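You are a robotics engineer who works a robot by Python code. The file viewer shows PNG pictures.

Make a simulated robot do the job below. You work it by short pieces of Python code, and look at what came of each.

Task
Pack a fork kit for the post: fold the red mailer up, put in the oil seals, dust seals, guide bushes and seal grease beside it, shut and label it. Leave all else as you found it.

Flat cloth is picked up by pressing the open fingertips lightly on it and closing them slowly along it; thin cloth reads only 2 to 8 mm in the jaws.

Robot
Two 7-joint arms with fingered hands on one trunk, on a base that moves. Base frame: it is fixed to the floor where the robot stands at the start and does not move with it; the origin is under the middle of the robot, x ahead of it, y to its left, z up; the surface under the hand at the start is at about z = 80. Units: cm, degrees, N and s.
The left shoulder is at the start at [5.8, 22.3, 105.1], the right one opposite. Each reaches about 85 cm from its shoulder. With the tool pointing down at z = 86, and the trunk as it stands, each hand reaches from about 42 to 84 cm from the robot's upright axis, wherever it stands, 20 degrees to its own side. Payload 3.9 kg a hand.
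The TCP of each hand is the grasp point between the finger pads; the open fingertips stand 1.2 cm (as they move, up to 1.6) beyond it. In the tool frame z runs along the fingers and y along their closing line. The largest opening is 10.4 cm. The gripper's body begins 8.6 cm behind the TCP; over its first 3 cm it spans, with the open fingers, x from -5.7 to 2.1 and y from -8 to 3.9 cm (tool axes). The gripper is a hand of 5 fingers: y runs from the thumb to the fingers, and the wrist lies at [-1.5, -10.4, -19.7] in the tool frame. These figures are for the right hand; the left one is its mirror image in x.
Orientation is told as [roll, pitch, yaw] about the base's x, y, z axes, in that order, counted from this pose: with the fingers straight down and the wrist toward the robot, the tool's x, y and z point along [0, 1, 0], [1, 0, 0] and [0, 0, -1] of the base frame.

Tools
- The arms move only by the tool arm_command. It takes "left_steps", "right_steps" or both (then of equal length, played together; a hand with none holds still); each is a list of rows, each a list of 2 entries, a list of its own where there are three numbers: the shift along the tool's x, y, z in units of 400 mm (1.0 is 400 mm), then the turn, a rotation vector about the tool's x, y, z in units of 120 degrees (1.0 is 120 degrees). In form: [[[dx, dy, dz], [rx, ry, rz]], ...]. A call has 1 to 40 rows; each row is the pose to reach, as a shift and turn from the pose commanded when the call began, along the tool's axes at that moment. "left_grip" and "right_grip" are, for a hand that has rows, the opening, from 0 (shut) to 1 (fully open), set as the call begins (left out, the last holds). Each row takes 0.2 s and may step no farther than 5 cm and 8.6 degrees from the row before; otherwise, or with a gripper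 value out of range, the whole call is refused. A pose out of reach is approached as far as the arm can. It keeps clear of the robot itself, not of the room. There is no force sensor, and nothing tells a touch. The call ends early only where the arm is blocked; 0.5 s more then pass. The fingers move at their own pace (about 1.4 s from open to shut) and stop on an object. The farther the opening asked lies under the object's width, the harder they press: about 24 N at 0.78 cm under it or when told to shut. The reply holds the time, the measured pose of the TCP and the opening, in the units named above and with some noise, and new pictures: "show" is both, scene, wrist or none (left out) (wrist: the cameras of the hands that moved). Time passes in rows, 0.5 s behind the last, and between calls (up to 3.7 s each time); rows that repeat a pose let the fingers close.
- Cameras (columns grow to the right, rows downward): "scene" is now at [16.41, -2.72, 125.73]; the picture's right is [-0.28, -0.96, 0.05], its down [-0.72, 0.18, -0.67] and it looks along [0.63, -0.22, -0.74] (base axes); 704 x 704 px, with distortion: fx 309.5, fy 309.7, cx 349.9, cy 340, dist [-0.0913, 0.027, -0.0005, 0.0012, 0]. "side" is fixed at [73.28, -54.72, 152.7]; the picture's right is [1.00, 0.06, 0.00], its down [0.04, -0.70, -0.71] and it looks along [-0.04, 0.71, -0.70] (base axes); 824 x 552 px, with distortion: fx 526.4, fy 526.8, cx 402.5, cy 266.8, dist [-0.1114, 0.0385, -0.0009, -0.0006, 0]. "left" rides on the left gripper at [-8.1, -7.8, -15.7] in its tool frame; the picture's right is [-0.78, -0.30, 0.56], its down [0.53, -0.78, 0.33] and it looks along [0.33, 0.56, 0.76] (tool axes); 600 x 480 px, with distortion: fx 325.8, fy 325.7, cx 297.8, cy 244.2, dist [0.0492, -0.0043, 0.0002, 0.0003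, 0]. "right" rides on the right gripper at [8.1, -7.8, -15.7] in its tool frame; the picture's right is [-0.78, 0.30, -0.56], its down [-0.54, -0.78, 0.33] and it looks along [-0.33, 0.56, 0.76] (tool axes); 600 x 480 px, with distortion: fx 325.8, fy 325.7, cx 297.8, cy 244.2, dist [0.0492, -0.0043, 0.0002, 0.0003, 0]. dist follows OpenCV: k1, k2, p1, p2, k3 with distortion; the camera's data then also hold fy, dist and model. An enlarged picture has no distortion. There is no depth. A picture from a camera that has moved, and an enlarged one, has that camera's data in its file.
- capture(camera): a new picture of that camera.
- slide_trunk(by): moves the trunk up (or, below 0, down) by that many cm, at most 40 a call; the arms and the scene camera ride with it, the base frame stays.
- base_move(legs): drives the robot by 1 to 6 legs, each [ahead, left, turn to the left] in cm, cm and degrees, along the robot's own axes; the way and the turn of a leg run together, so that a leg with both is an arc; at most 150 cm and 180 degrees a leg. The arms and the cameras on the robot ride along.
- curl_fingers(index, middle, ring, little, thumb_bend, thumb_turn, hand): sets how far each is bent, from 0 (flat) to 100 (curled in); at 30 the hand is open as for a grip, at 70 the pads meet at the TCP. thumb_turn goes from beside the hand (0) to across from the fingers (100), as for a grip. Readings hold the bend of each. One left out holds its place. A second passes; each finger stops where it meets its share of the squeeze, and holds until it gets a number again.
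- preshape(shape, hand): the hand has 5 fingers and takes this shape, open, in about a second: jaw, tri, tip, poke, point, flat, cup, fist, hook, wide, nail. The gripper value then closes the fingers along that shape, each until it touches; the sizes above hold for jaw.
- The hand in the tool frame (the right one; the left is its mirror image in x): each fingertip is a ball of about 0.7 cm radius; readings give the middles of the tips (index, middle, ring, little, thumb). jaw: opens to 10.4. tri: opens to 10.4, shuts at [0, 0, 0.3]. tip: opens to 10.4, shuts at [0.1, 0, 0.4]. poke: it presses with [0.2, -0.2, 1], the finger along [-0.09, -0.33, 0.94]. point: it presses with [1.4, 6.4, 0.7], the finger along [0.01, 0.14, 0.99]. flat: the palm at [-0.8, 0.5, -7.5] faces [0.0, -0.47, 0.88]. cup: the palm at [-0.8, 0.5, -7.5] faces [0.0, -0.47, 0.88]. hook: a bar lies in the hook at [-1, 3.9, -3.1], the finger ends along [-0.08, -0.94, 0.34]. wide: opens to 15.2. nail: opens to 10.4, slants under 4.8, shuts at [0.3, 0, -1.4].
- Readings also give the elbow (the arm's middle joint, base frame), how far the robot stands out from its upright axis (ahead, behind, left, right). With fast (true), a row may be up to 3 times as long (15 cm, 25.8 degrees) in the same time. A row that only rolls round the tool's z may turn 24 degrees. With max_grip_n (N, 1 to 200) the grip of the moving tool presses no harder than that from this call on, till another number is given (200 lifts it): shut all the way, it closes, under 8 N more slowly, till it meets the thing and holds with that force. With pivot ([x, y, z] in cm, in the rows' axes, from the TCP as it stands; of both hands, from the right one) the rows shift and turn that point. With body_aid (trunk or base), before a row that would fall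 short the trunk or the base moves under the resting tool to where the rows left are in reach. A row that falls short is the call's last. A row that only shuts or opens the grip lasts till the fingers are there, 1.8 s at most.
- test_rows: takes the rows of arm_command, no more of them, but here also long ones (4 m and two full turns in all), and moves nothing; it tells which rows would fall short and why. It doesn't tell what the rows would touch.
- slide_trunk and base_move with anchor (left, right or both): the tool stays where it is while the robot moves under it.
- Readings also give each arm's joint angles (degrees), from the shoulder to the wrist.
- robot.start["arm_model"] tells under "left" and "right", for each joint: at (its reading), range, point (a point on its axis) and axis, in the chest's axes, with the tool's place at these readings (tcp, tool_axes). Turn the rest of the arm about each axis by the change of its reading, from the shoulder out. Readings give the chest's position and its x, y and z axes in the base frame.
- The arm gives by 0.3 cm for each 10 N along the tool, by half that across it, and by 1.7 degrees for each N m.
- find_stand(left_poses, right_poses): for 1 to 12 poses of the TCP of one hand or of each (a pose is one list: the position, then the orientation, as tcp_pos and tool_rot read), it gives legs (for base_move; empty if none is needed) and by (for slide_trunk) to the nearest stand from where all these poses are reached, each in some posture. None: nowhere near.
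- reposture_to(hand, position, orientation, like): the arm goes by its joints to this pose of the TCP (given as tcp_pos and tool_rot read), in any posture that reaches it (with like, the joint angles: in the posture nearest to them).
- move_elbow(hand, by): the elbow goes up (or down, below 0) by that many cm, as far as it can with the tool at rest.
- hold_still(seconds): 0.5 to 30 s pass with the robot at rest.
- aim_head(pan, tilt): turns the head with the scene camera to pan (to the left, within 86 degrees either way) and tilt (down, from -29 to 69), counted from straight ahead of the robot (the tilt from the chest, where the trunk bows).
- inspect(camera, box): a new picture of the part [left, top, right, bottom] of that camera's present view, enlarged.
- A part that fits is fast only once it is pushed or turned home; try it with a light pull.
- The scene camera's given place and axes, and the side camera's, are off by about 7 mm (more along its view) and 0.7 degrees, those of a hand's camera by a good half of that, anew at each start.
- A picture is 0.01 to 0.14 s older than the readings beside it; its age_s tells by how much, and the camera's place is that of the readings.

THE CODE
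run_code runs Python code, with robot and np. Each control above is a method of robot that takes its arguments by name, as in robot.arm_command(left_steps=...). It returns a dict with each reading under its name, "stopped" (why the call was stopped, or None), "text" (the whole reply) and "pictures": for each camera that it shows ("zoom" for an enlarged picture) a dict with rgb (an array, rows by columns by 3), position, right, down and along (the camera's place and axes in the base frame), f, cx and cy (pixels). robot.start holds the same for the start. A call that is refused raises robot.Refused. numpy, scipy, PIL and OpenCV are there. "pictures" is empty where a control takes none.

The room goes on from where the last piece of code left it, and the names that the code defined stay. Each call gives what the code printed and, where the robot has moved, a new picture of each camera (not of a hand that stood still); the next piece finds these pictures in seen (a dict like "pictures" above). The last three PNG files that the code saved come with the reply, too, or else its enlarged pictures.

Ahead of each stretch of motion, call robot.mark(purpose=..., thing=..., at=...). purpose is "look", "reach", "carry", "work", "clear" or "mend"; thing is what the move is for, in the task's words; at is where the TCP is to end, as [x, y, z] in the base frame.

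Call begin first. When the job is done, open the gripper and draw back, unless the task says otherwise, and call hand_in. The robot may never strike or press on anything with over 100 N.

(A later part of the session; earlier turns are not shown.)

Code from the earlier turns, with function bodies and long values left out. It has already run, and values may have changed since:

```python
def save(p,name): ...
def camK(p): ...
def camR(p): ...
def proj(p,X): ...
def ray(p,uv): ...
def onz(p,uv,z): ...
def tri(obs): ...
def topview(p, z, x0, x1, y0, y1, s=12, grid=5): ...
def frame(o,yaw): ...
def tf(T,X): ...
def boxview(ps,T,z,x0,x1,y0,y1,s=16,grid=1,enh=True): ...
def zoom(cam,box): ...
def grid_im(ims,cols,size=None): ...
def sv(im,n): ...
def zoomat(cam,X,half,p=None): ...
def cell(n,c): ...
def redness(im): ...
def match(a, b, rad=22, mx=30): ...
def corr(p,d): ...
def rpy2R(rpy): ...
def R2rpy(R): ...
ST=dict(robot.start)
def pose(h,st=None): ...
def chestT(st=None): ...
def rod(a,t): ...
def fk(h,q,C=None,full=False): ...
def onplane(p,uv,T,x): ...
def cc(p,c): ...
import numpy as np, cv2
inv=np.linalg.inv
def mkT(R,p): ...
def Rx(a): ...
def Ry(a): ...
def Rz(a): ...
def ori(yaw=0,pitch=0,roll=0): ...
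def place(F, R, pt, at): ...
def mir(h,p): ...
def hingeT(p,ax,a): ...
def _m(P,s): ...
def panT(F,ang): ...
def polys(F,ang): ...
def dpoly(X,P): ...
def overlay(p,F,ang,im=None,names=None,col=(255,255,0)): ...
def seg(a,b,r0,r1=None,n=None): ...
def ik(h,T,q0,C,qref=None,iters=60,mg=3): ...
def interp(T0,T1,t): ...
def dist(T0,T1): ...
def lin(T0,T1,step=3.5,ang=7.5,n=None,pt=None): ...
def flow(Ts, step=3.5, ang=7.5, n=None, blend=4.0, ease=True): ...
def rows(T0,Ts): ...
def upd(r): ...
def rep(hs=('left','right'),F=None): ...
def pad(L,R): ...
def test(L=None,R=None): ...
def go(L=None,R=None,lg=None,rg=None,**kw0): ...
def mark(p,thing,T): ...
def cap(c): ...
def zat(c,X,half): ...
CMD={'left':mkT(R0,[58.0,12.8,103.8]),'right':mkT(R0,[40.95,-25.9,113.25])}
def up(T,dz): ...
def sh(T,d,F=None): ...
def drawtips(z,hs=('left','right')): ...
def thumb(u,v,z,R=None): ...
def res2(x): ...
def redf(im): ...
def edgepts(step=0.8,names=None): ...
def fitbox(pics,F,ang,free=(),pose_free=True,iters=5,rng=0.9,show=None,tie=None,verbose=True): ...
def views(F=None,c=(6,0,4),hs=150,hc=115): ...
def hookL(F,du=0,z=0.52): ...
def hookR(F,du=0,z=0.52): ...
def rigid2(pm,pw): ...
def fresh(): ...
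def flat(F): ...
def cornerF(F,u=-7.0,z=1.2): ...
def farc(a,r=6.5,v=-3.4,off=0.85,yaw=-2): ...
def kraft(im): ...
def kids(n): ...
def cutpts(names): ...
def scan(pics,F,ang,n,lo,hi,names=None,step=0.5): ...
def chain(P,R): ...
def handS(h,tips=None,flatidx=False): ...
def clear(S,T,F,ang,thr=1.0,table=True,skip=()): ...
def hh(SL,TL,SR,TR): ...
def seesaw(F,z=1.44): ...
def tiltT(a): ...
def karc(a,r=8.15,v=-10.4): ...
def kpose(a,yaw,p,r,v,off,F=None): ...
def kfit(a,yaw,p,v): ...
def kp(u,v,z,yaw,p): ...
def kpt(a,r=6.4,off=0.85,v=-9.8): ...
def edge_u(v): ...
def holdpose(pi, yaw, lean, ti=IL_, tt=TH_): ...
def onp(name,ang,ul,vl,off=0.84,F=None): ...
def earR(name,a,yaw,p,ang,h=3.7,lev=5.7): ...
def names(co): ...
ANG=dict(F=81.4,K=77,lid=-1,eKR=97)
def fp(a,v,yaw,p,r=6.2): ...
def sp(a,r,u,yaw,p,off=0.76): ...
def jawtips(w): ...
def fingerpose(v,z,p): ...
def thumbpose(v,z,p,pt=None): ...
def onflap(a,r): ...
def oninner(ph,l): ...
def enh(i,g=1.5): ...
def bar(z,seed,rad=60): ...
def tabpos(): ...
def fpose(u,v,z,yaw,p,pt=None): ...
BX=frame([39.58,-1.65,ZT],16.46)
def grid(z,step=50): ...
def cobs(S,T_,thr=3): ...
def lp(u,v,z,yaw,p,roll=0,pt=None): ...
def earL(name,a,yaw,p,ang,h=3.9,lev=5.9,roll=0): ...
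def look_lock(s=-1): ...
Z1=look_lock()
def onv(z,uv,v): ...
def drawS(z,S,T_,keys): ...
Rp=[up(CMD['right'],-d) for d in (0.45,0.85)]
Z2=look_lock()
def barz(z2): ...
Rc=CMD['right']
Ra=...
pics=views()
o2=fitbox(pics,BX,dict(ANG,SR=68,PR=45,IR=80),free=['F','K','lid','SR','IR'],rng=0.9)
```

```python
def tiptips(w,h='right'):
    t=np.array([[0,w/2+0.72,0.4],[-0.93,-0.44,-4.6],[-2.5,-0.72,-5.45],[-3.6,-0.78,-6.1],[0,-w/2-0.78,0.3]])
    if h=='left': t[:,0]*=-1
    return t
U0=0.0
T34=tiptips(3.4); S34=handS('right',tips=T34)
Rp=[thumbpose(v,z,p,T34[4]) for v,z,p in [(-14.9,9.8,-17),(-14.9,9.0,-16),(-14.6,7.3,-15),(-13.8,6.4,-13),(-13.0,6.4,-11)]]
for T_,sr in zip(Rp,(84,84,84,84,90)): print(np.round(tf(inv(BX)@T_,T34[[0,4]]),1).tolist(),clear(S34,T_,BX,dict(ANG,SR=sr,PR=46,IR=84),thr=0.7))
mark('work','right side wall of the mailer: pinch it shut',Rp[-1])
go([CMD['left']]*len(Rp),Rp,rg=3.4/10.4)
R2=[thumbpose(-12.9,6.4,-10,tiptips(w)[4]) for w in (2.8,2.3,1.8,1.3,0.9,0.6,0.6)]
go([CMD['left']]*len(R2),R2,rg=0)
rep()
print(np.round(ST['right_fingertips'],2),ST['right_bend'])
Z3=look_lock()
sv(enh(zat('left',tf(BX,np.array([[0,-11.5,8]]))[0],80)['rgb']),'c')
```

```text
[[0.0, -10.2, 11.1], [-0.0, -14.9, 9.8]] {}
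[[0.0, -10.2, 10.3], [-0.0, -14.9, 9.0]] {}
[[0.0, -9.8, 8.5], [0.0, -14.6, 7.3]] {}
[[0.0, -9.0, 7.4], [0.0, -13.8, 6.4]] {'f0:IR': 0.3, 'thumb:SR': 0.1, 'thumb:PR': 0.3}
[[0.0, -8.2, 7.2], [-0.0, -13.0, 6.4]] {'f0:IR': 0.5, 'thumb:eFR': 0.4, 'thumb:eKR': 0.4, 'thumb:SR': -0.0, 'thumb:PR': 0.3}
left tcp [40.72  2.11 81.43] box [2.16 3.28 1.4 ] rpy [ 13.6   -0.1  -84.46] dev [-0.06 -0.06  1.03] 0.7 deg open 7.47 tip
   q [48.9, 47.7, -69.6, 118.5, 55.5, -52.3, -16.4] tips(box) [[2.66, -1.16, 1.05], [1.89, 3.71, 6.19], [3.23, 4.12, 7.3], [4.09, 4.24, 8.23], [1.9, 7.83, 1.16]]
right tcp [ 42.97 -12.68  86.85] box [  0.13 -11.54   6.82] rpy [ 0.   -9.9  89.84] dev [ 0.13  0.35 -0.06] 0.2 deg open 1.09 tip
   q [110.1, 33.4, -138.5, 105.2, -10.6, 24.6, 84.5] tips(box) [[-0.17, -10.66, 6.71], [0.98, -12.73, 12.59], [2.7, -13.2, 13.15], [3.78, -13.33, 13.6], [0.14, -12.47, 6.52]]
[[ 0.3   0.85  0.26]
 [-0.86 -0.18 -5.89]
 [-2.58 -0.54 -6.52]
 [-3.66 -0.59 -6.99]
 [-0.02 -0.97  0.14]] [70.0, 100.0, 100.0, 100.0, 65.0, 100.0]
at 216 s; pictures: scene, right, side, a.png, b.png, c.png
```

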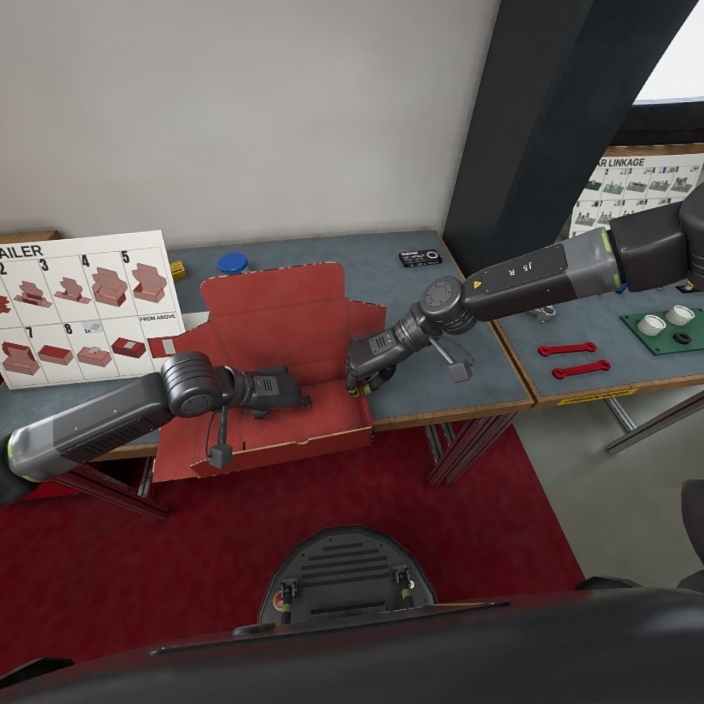

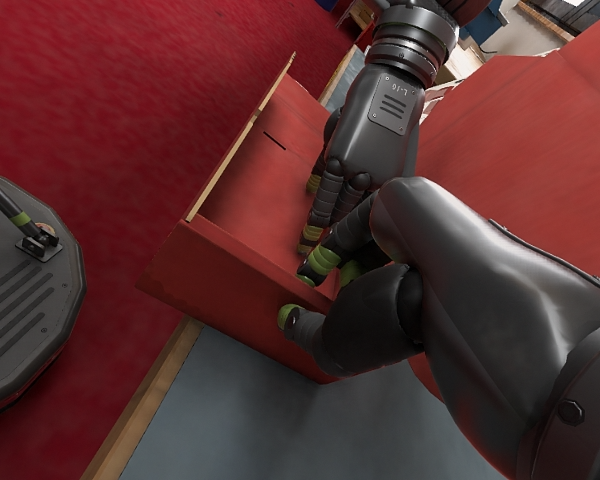

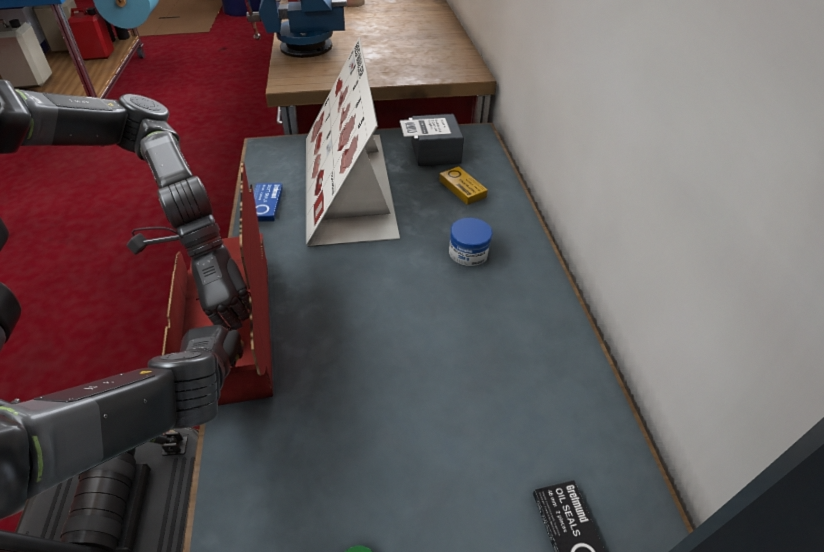

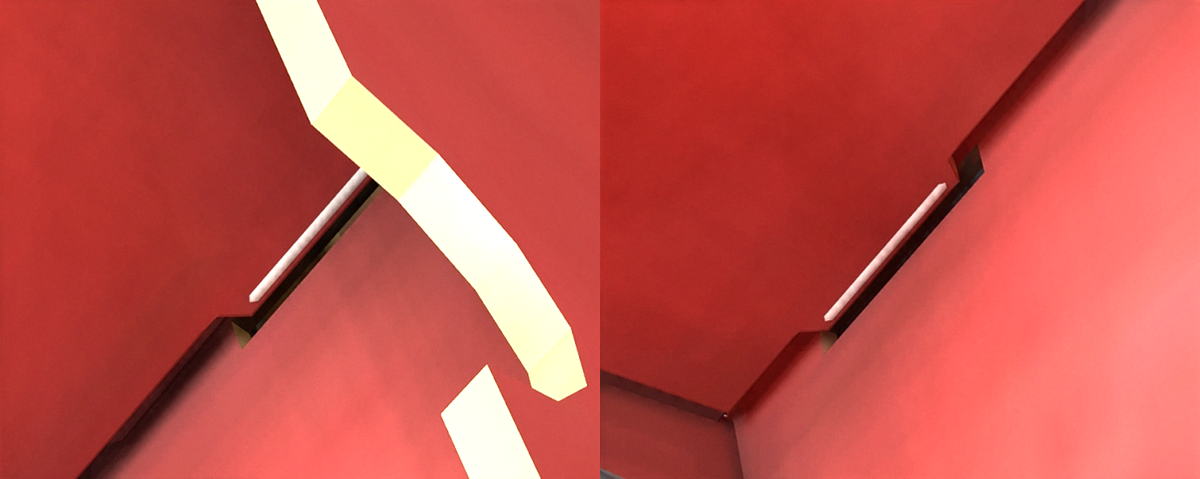

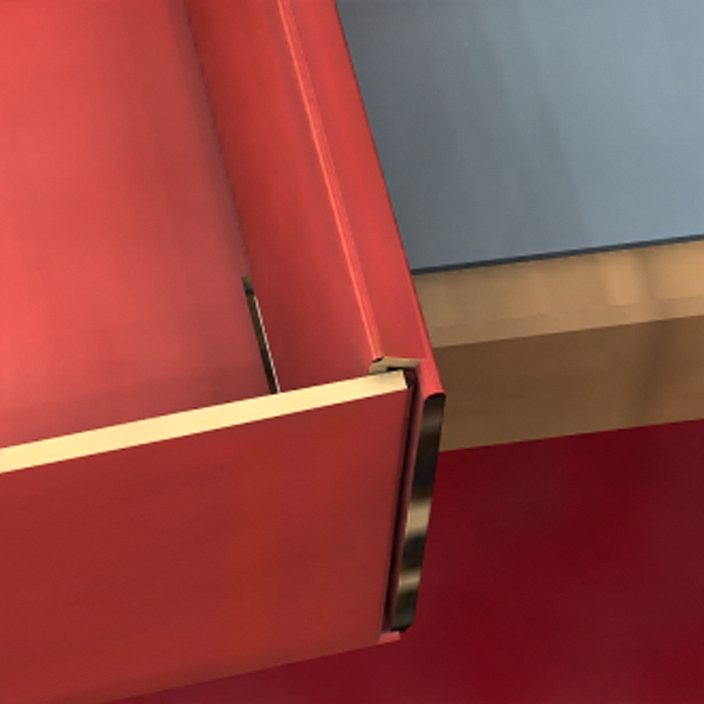

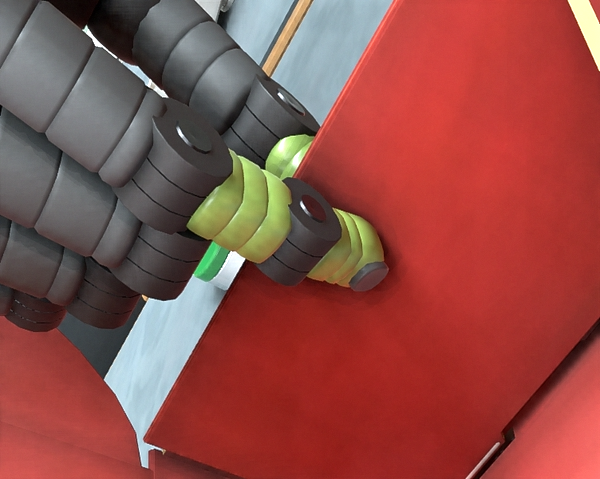

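```python
Tp=sh(CMD['right'],[0,0.2,0])
Rp=[up(Tp,-d) for d in (0.9,1.8,2.5,2.9)]
mark('work','tabs of the right side wall into their slots',Rp[-1])
go([CMD['left']]*len(Rp),Rp)
rep()
print(np.round(ST['right_fingertips'],2),ST['right_bend'])
Z3=look_lock()
sv(enh(zat('left',tf(BX,np.array([[0,-11.5,8]]))[0],80)['rgb']),'c')
```

```text
left tcp [40.8   2.08 81.28] box [2.23 3.23 1.25] rpy [ 13.8   -0.5  -84.36] dev [ 0.   -0.11  0.88] 1.0 deg open 7.68 tip
   q [48.6, 47.7, -69.6, 118.1, 55.5, -51.6, -16.7] tips(box) [[2.89, -1.1, 0.95], [1.94, 3.69, 6.04], [3.27, 4.11, 7.15], [4.12, 4.23, 8.08], [2.04, 7.79, 0.95]]
right tcp [ 43.16 -12.94  85.34] box [  0.23 -11.84   5.31] rpy [ -0.5  -10.2   89.84] dev [ 0.23 -0.15  1.33] 0.6 deg open 1.29 tip
   q [106.9, 33.3, -137.7, 103.5, -10.9, 24.0, 82.8] tips(box) [[0.01, -10.9, 5.17], [1.04, -13.07, 11.08], [2.75, -13.54, 11.65], [3.83, -13.68, 12.12], [0.1, -12.67, 5.2]]
[[ 0.23  0.9   0.3 ]
 [-0.86 -0.18 -5.89]
 [-2.58 -0.54 -6.52]
 [-3.66 -0.59 -6.99]
 [ 0.13 -0.84 -0.04]] [70.0, 100.0, 100.0, 100.0, 65.0, 100.0]
at 217 s; pictures: scene, right, side, a.png, b.png, c.png
```

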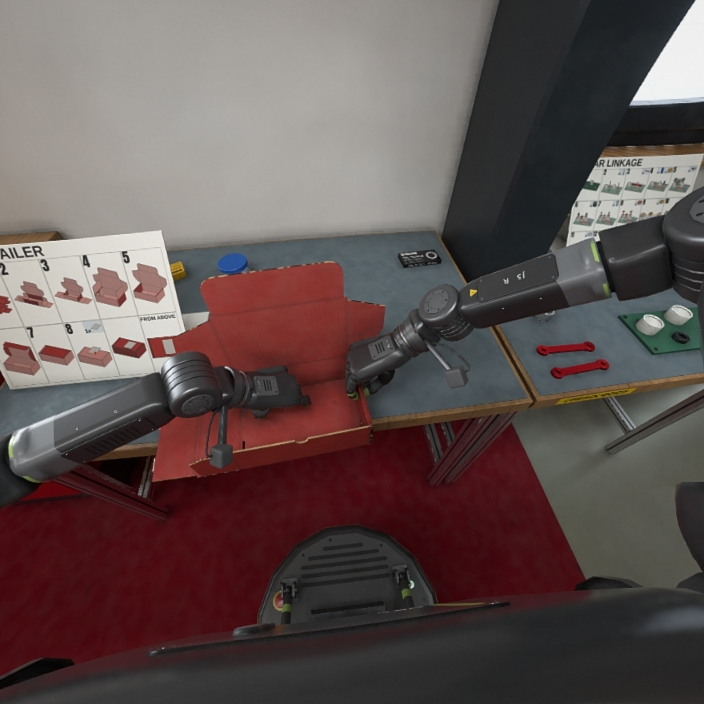

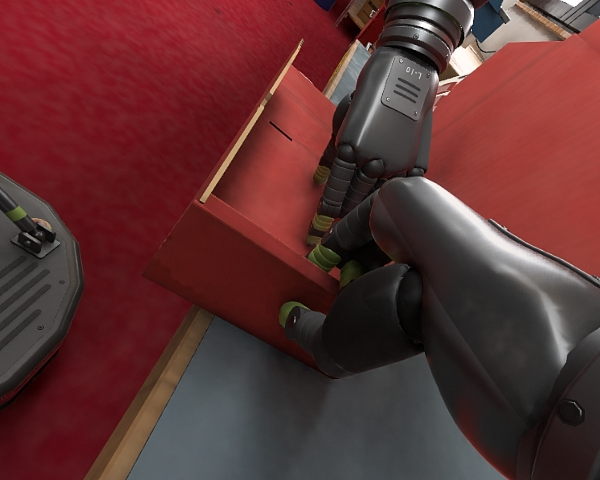

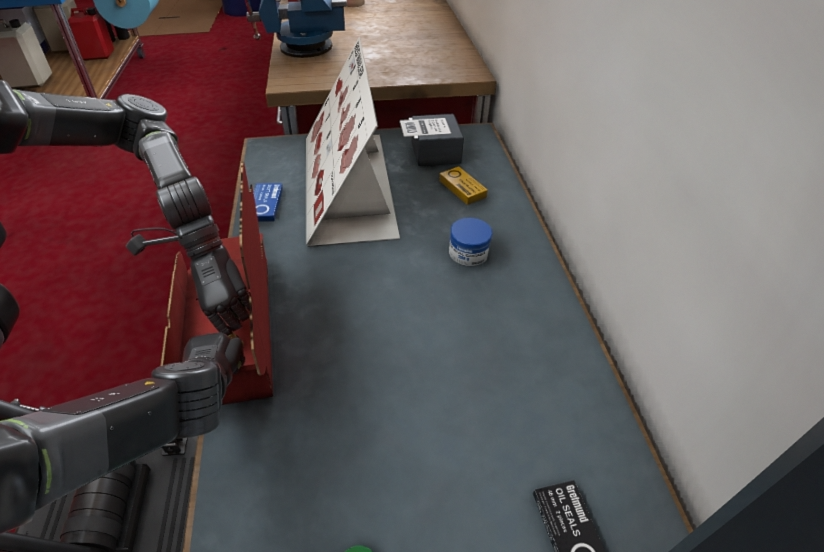

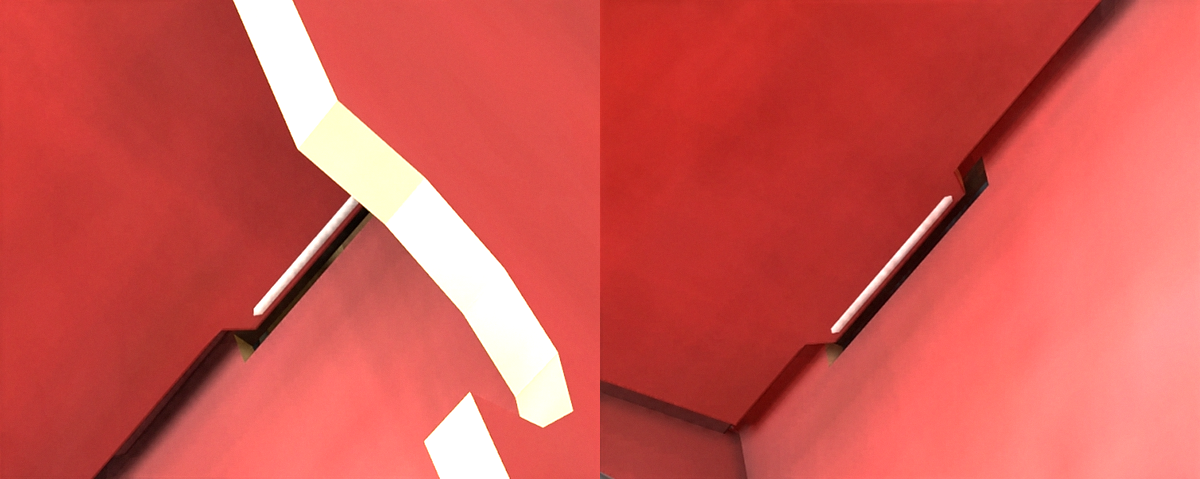

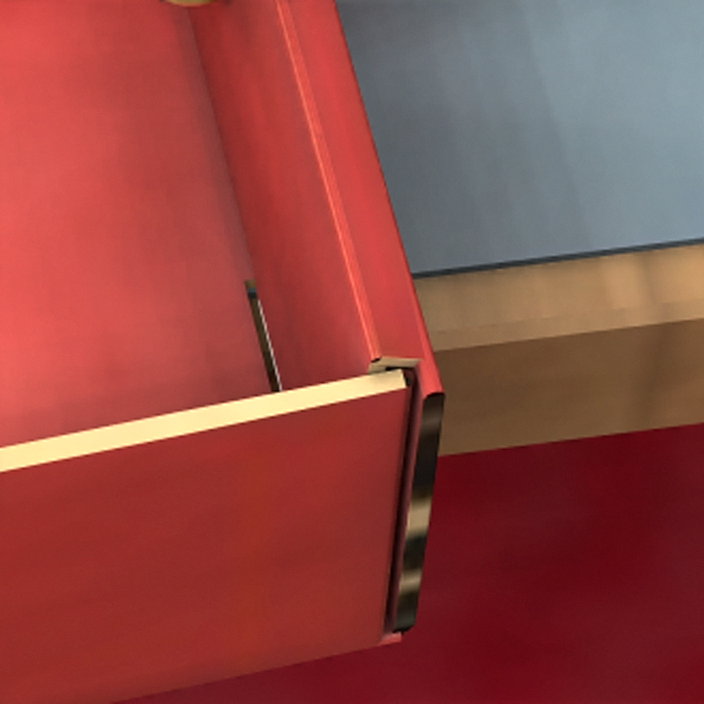

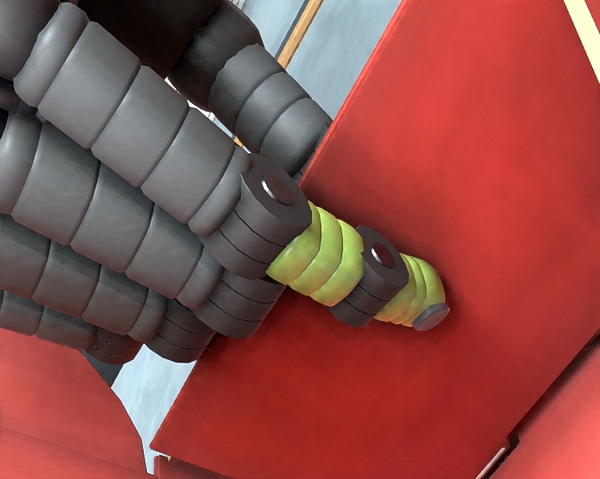

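```python
Rp=[up(CMD['right'],-d) for d in (0.35,0.7)]
go([CMD['left']]*len(Rp),Rp)
rep()
print(np.round(ST['right_fingertips'],2),ST['right_bend'])
Z3=look_lock()
sv(enh(zat('right',tf(BX,np.array([[-7.4,-11.6,7.8]]))[0],40)['rgb'],1.8),'c')
```

```text
left tcp [40.81  2.13 81.27] box [2.25 3.28 1.24] rpy [ 13.9   -0.1  -84.16] dev [ 0.03 -0.06  0.87] 0.9 deg open 7.38 tip
   q [48.7, 47.5, -69.6, 117.9, 55.3, -52.0, -16.4] tips(box) [[2.86, -1.18, 0.89], [1.96, 3.7, 6.03], [3.28, 4.12, 7.15], [4.14, 4.24, 8.08], [1.94, 7.83, 0.95]]
right tcp [ 42.98 -12.75  85.12] box [  0.12 -11.61   5.09] rpy [ -0.9  -10.3   90.04] dev [0.12 0.08 1.81] 0.9 deg open 1.29 tip
   q [106.4, 33.2, -137.5, 103.2, -11.0, 23.9, 82.4] tips(box) [[-0.07, -10.8, 5.06], [0.95, -12.73, 10.98], [2.59, -13.31, 11.45], [3.67, -13.45, 11.92], [0.01, -12.52, 4.94]]
[[ 0.19  0.79  0.17]
 [-0.93 -0.05 -5.98]
 [-2.58 -0.54 -6.52]
 [-3.66 -0.59 -6.99]
 [ 0.11 -0.92 -0.02]] [70.0, 100.0, 100.0, 100.0, 65.0, 100.0]
at 218 s; pictures: scene, side, a.png, b.png, c.png
```

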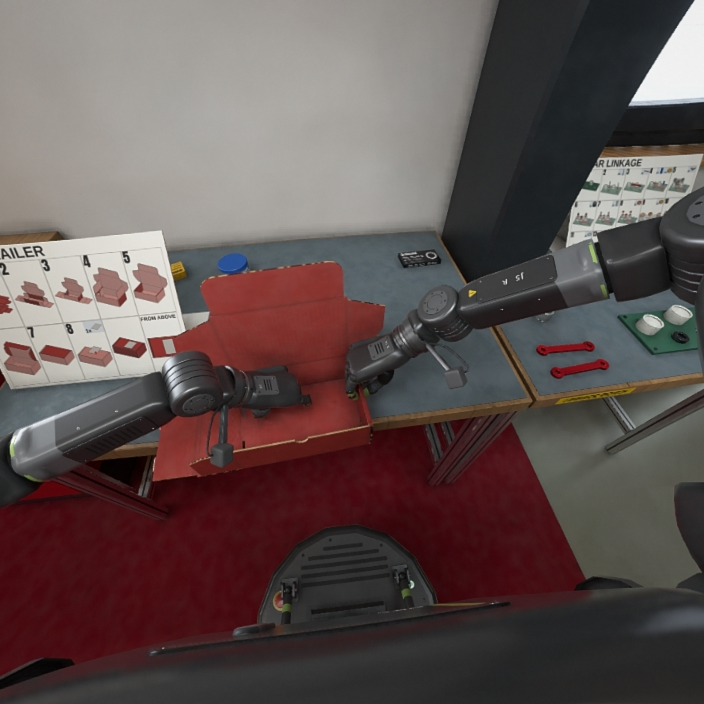

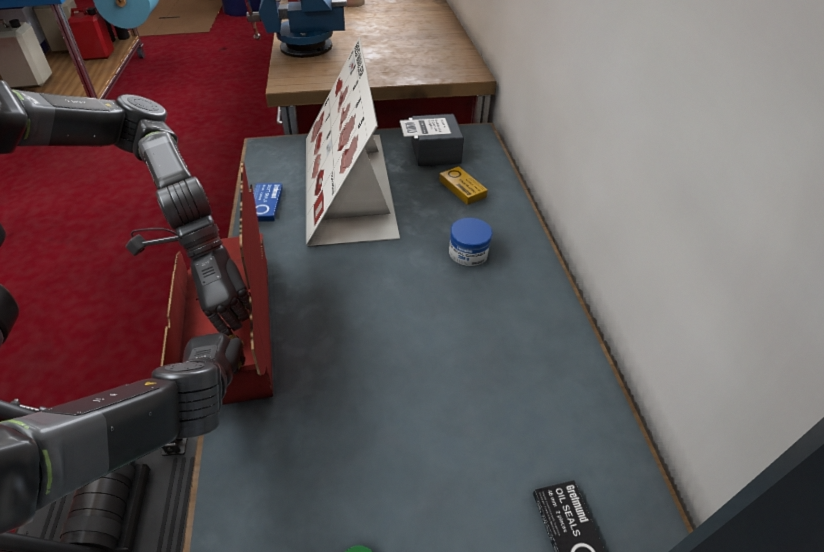

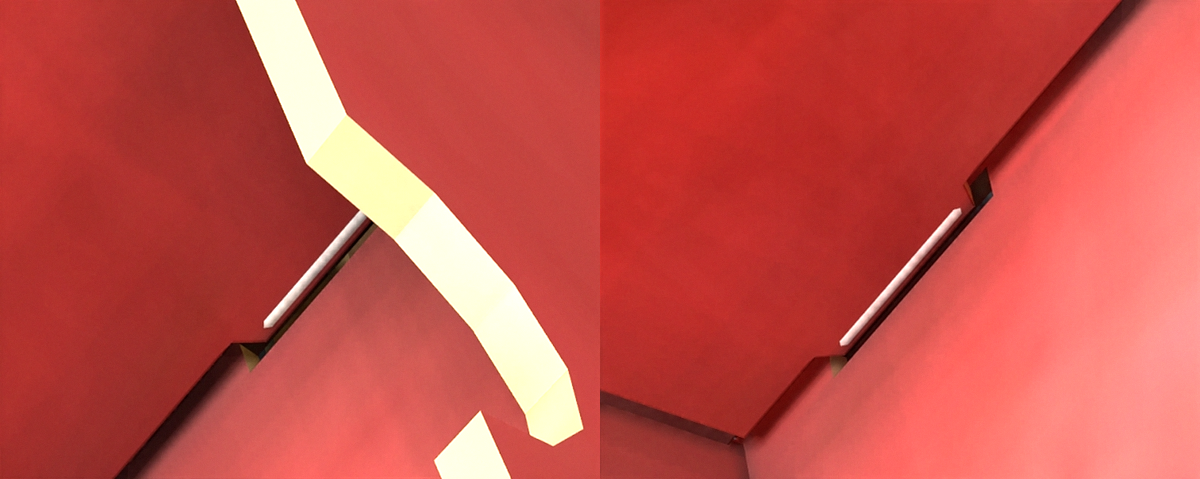

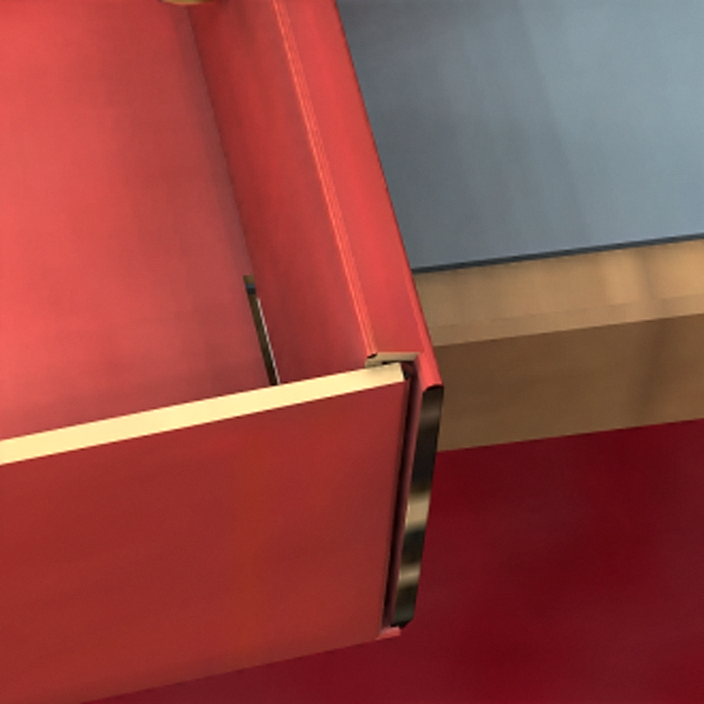

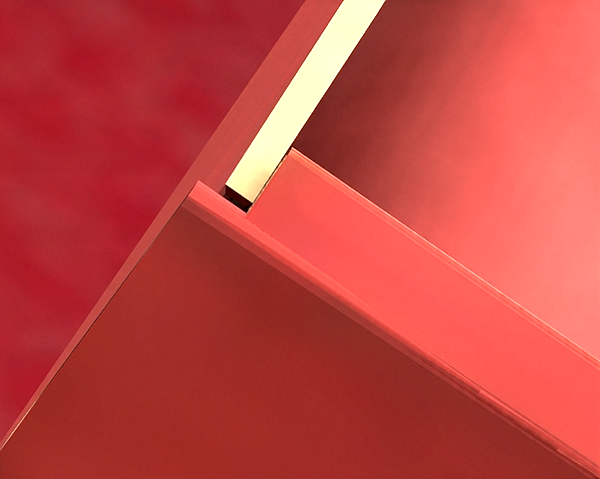

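```python
import inspect as _i
rep()
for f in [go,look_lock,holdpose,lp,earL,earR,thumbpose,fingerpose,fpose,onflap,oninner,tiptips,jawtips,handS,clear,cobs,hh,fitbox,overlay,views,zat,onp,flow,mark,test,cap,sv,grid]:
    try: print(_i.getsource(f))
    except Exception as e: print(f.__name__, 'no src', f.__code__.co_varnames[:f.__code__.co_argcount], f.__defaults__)
print(ANG)
```

```text
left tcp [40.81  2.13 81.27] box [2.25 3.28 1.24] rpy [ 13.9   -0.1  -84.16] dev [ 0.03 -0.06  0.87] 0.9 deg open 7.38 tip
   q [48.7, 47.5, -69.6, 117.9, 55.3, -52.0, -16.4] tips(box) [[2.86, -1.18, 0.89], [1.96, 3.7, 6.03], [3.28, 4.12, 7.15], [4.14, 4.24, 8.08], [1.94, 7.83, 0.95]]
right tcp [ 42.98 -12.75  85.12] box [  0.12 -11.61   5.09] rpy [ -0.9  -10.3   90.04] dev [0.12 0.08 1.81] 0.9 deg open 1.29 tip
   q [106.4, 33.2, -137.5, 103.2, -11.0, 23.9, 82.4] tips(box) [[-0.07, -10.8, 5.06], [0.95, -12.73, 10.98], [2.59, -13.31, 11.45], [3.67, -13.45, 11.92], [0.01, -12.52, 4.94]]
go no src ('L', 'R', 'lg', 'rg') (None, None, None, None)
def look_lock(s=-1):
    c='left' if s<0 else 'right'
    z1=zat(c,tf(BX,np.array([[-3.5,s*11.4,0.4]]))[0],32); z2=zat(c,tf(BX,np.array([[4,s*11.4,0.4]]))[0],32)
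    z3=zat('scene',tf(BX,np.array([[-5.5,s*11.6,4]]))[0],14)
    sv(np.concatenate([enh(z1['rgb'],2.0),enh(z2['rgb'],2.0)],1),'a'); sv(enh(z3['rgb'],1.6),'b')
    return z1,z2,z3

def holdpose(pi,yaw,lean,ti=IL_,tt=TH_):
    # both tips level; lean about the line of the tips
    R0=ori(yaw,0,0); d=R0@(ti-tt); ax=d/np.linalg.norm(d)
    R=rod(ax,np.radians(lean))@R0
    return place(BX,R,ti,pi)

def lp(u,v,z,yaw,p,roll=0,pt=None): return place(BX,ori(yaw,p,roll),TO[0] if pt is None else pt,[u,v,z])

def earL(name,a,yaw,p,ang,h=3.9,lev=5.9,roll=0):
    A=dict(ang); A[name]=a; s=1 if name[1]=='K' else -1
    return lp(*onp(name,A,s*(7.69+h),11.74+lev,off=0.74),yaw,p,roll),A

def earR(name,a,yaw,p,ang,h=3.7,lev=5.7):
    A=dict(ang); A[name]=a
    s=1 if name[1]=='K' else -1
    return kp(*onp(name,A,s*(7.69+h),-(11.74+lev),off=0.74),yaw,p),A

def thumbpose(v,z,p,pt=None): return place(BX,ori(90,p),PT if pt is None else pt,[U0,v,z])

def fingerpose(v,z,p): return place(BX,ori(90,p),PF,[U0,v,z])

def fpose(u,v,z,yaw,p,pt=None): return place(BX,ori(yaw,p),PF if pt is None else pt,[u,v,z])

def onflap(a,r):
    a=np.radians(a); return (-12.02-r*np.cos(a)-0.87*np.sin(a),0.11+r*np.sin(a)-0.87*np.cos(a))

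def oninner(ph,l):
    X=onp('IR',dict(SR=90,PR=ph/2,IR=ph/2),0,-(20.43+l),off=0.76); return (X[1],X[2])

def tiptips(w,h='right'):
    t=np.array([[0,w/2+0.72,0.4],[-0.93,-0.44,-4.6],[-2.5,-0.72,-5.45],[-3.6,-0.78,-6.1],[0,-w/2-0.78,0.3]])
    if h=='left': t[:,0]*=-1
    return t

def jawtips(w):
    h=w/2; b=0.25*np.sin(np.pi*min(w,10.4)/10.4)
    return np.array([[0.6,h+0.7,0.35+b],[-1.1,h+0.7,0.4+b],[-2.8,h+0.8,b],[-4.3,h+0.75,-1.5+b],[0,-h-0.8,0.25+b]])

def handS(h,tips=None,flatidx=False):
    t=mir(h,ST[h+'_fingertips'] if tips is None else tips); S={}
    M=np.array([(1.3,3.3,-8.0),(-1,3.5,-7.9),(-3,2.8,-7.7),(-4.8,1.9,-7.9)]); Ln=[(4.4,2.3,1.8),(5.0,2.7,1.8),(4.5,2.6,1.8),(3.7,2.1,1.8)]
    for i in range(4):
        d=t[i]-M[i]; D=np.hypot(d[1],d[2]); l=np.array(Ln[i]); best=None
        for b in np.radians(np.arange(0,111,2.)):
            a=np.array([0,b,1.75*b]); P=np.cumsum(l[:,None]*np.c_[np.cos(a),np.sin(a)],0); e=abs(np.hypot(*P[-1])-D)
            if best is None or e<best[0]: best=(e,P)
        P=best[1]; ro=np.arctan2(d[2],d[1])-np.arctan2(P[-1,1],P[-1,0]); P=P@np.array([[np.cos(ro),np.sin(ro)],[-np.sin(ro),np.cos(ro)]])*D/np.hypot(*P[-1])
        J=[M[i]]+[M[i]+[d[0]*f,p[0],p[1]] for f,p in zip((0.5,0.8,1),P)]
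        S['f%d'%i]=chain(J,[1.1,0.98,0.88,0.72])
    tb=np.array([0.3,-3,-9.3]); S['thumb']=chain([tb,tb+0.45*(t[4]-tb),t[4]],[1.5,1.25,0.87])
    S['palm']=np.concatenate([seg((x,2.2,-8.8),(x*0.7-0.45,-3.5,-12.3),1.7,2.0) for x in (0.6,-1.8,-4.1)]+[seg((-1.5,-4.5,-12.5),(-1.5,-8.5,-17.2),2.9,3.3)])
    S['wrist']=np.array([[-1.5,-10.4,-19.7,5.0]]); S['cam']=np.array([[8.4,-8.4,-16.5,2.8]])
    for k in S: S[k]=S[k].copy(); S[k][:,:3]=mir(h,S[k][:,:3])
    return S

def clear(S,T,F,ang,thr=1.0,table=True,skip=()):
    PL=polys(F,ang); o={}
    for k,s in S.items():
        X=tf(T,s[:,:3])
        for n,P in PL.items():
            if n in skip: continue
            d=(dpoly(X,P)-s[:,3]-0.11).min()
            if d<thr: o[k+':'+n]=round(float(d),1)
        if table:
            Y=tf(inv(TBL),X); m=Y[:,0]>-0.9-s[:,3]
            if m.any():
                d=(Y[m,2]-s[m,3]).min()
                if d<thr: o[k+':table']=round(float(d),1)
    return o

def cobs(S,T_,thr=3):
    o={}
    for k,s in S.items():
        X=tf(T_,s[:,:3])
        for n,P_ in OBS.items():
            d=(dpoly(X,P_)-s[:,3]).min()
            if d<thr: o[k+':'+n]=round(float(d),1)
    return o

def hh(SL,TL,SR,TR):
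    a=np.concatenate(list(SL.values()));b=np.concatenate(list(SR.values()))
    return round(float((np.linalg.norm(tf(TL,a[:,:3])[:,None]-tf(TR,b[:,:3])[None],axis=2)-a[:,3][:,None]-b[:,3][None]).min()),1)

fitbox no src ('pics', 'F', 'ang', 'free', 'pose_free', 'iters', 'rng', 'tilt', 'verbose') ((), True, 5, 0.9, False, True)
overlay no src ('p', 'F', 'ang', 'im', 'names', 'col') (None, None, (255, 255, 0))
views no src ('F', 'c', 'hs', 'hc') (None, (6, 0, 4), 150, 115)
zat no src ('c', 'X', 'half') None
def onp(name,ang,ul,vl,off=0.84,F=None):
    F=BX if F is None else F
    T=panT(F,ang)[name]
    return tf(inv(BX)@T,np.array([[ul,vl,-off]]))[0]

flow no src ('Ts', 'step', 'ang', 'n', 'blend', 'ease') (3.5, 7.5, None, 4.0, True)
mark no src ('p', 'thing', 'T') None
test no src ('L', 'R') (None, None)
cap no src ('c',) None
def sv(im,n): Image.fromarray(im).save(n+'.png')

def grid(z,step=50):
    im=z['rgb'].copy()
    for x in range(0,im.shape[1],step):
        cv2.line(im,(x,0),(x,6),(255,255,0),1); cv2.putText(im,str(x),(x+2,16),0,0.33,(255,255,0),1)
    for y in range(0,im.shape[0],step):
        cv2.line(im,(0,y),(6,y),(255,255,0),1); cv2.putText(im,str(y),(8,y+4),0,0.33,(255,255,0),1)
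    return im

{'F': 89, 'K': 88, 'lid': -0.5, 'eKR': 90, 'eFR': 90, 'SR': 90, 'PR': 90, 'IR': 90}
at 218 s; pictures: none, as the robot has not moved
```

```python
z=look_lock()
p=cap('side'); sv(p['rgb'],'c')
```

```text
at 218 s; pictures: a.png, b.png, c.png
```

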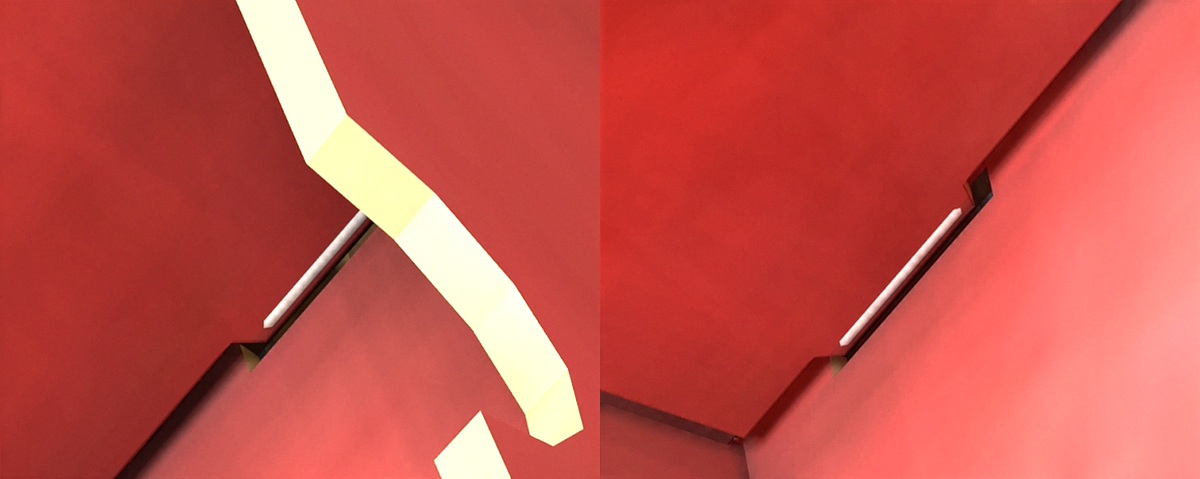

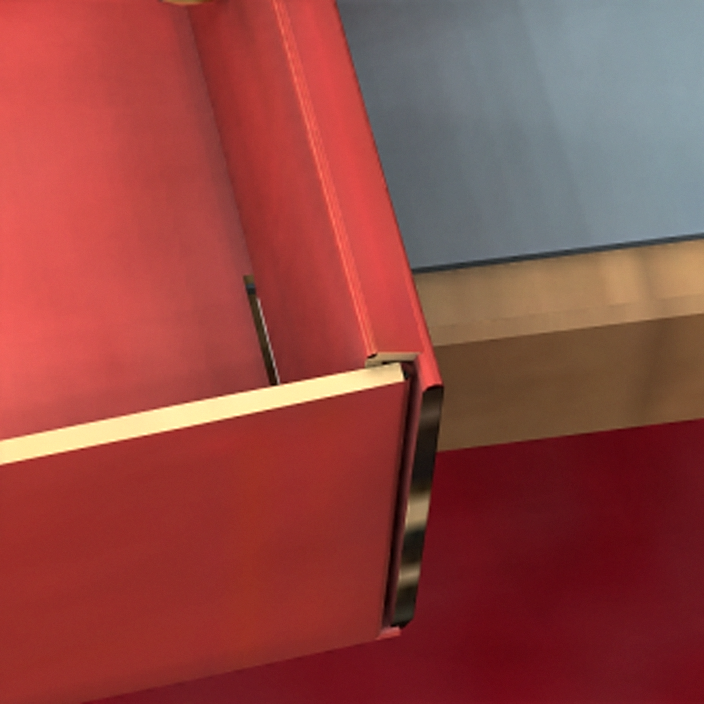

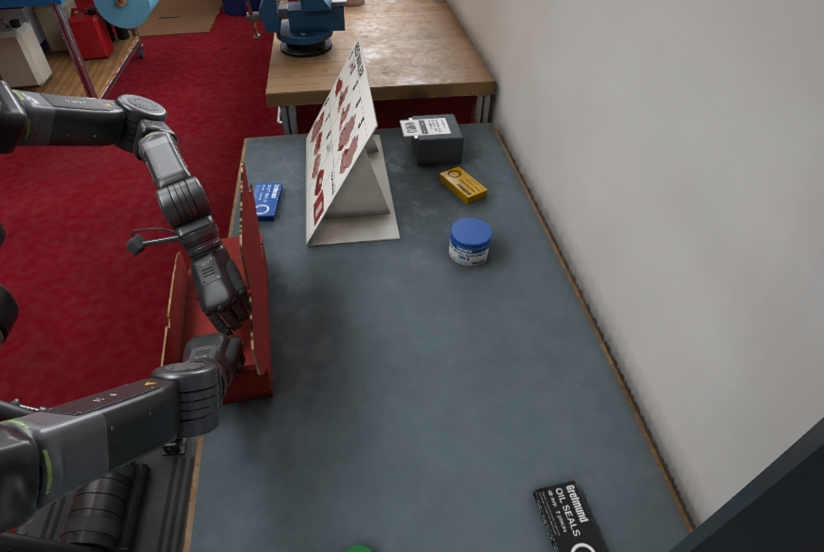

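```python
T0=CMD['right'].copy(); T1=up(T0,0.55)
mark('work','right double wall of the mailer',T1)
Rr=[up(T0,0.15),up(T0,0.3),up(T0,0.45),T1,T1,T1]
go([CMD['left']]*6,Rr,rg=0.31)
rep(); z=look_lock()
```

```text
left tcp [40.87  2.15 81.33] box [2.31 3.28 1.3 ] rpy [ 13.8   -0.4  -84.26] dev [ 0.09 -0.06  0.93] 0.9 deg open 7.35 tip
   q [48.7, 47.7, -69.6, 118.0, 55.4, -51.7, -16.6] tips(box) [[2.89, -1.05, 0.97], [2.03, 3.73, 6.09], [3.36, 4.15, 7.2], [4.21, 4.27, 8.14], [2.01, 7.83, 0.99]]
right tcp [ 43.14 -12.73  85.28] box [  0.27 -11.63   5.25] rpy [ -1.5  -10.8   90.04] dev [0.27 0.05 1.42] 1.7 deg open 3.41 tip
   q [106.4, 33.9, -137.1, 103.7, -11.1, 23.4, 81.9] tips(box) [[0.31, -9.24, 5.28], [0.89, -13.1, 10.44], [2.62, -13.34, 10.6], [3.7, -13.7, 11.36], [0.16, -13.99, 4.49]]
at 219 s; pictures: scene, right, side, a.png, b.png
```

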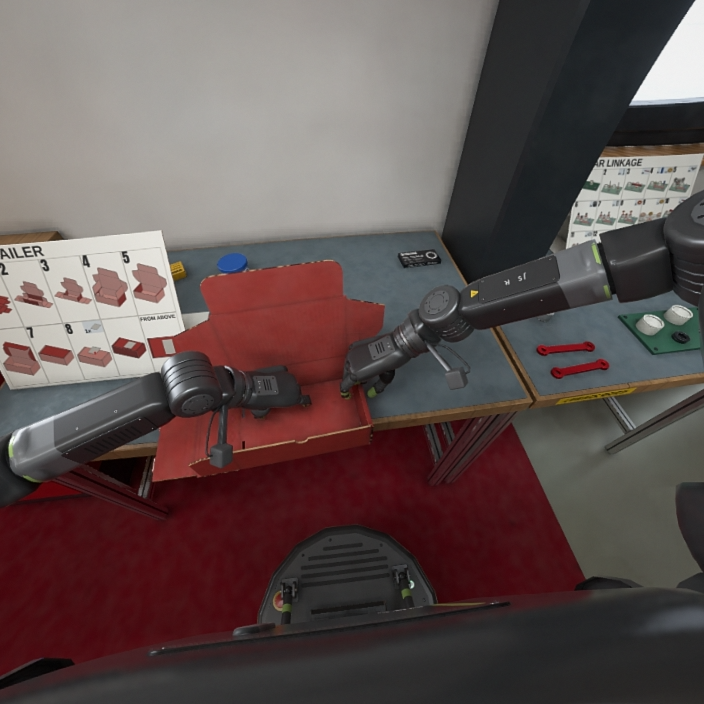

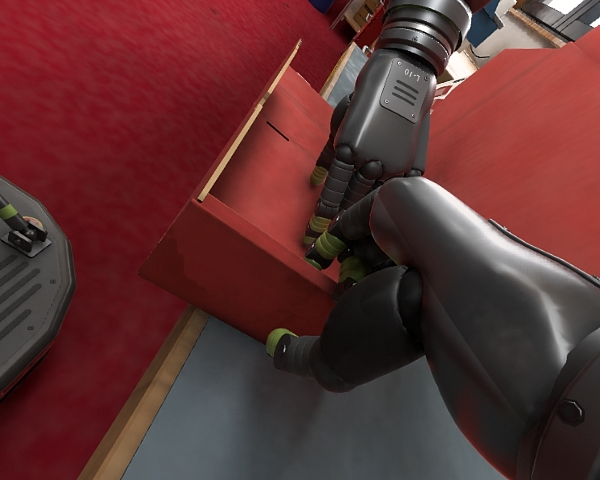

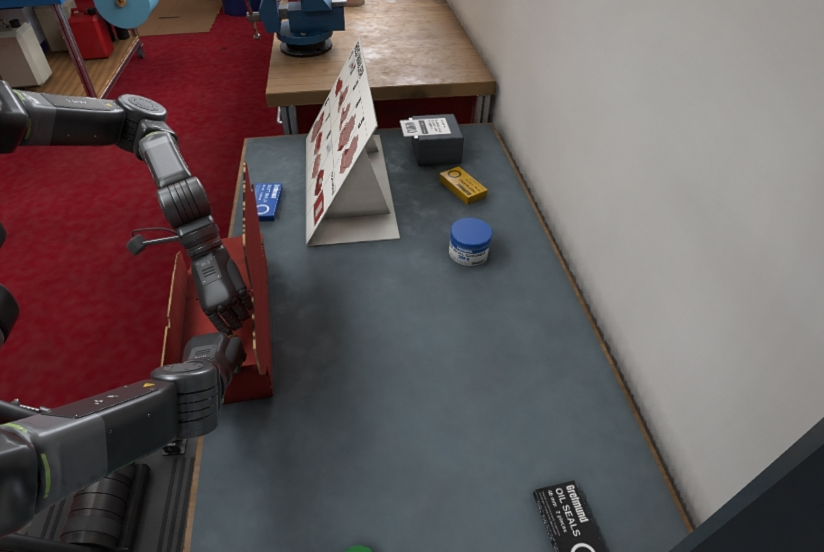

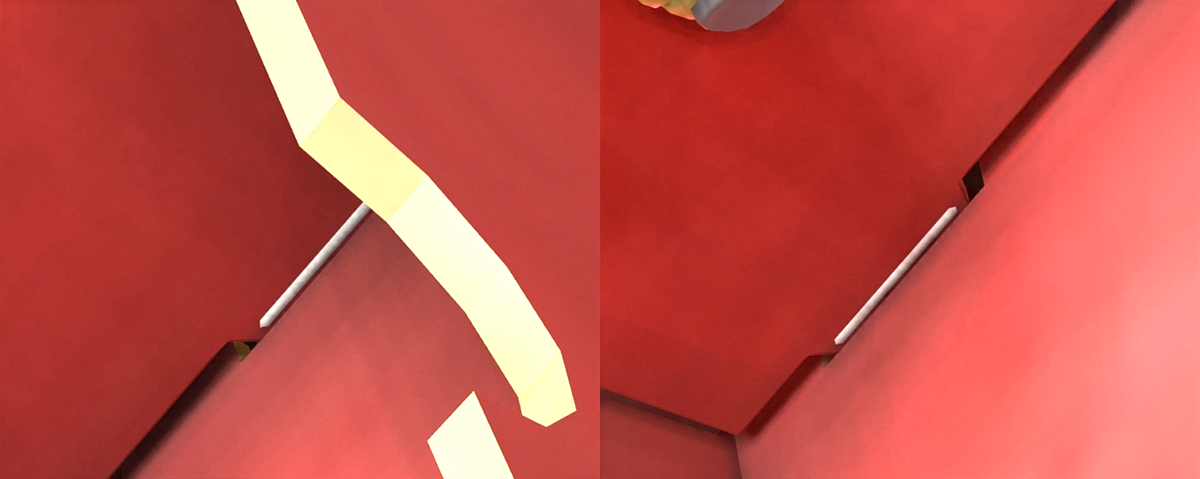

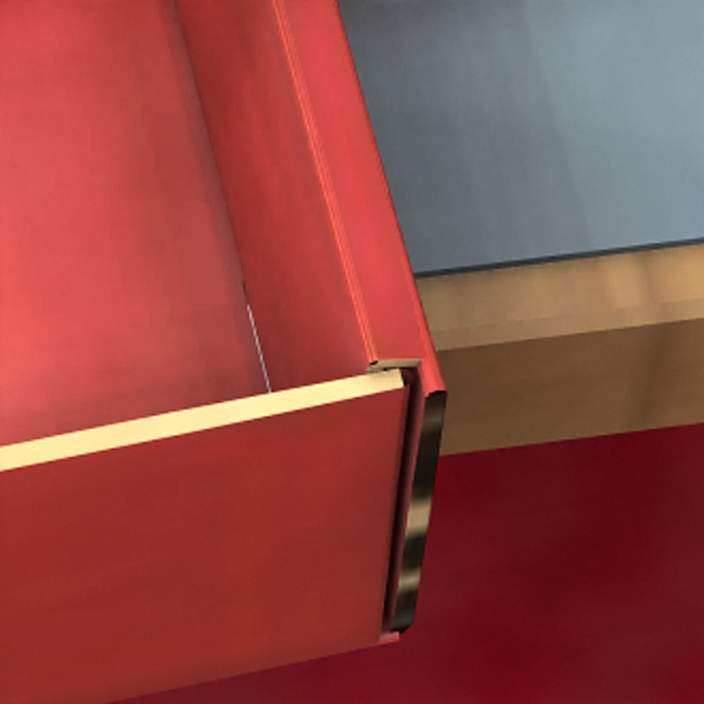

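```python
T0=CMD['right'].copy(); T1=up(T0,2.6)
mark('clear','right double wall of the mailer',T1)
Rr=[up(T0,x) for x in (0.4,0.9,1.4,1.9,2.3,2.6)]
go([CMD['left']]*6,Rr)
rep(); z=look_lock()
```

```text
left tcp [40.7   2.11 81.44] box [2.14 3.29 1.41] rpy [ 13.6   -0.1  -84.46] dev [-0.08 -0.05  1.04] 0.7 deg open 7.19 tip
   q [48.8, 47.9, -69.6, 118.5, 55.6, -52.1, -16.6] tips(box) [[2.72, -1.22, 1.01], [1.87, 3.71, 6.2], [3.21, 4.13, 7.31], [4.07, 4.24, 8.24], [1.89, 7.68, 1.18]]
right tcp [ 42.89 -12.75  86.45] box [  0.03 -11.58   6.42] rpy [  0.   -10.    89.84] dev [ 0.03  0.11 -0.01] 0.2 deg open 3.52 tip
   q [109.4, 33.3, -138.5, 105.1, -10.7, 24.3, 84.1] tips(box) [[0.07, -9.19, 6.42], [0.97, -12.67, 10.89], [2.51, -13.21, 11.73], [3.64, -13.5, 12.38], [-0.1, -13.95, 5.7]]
at 222 s; pictures: scene, right, side, a.png, b.png
```

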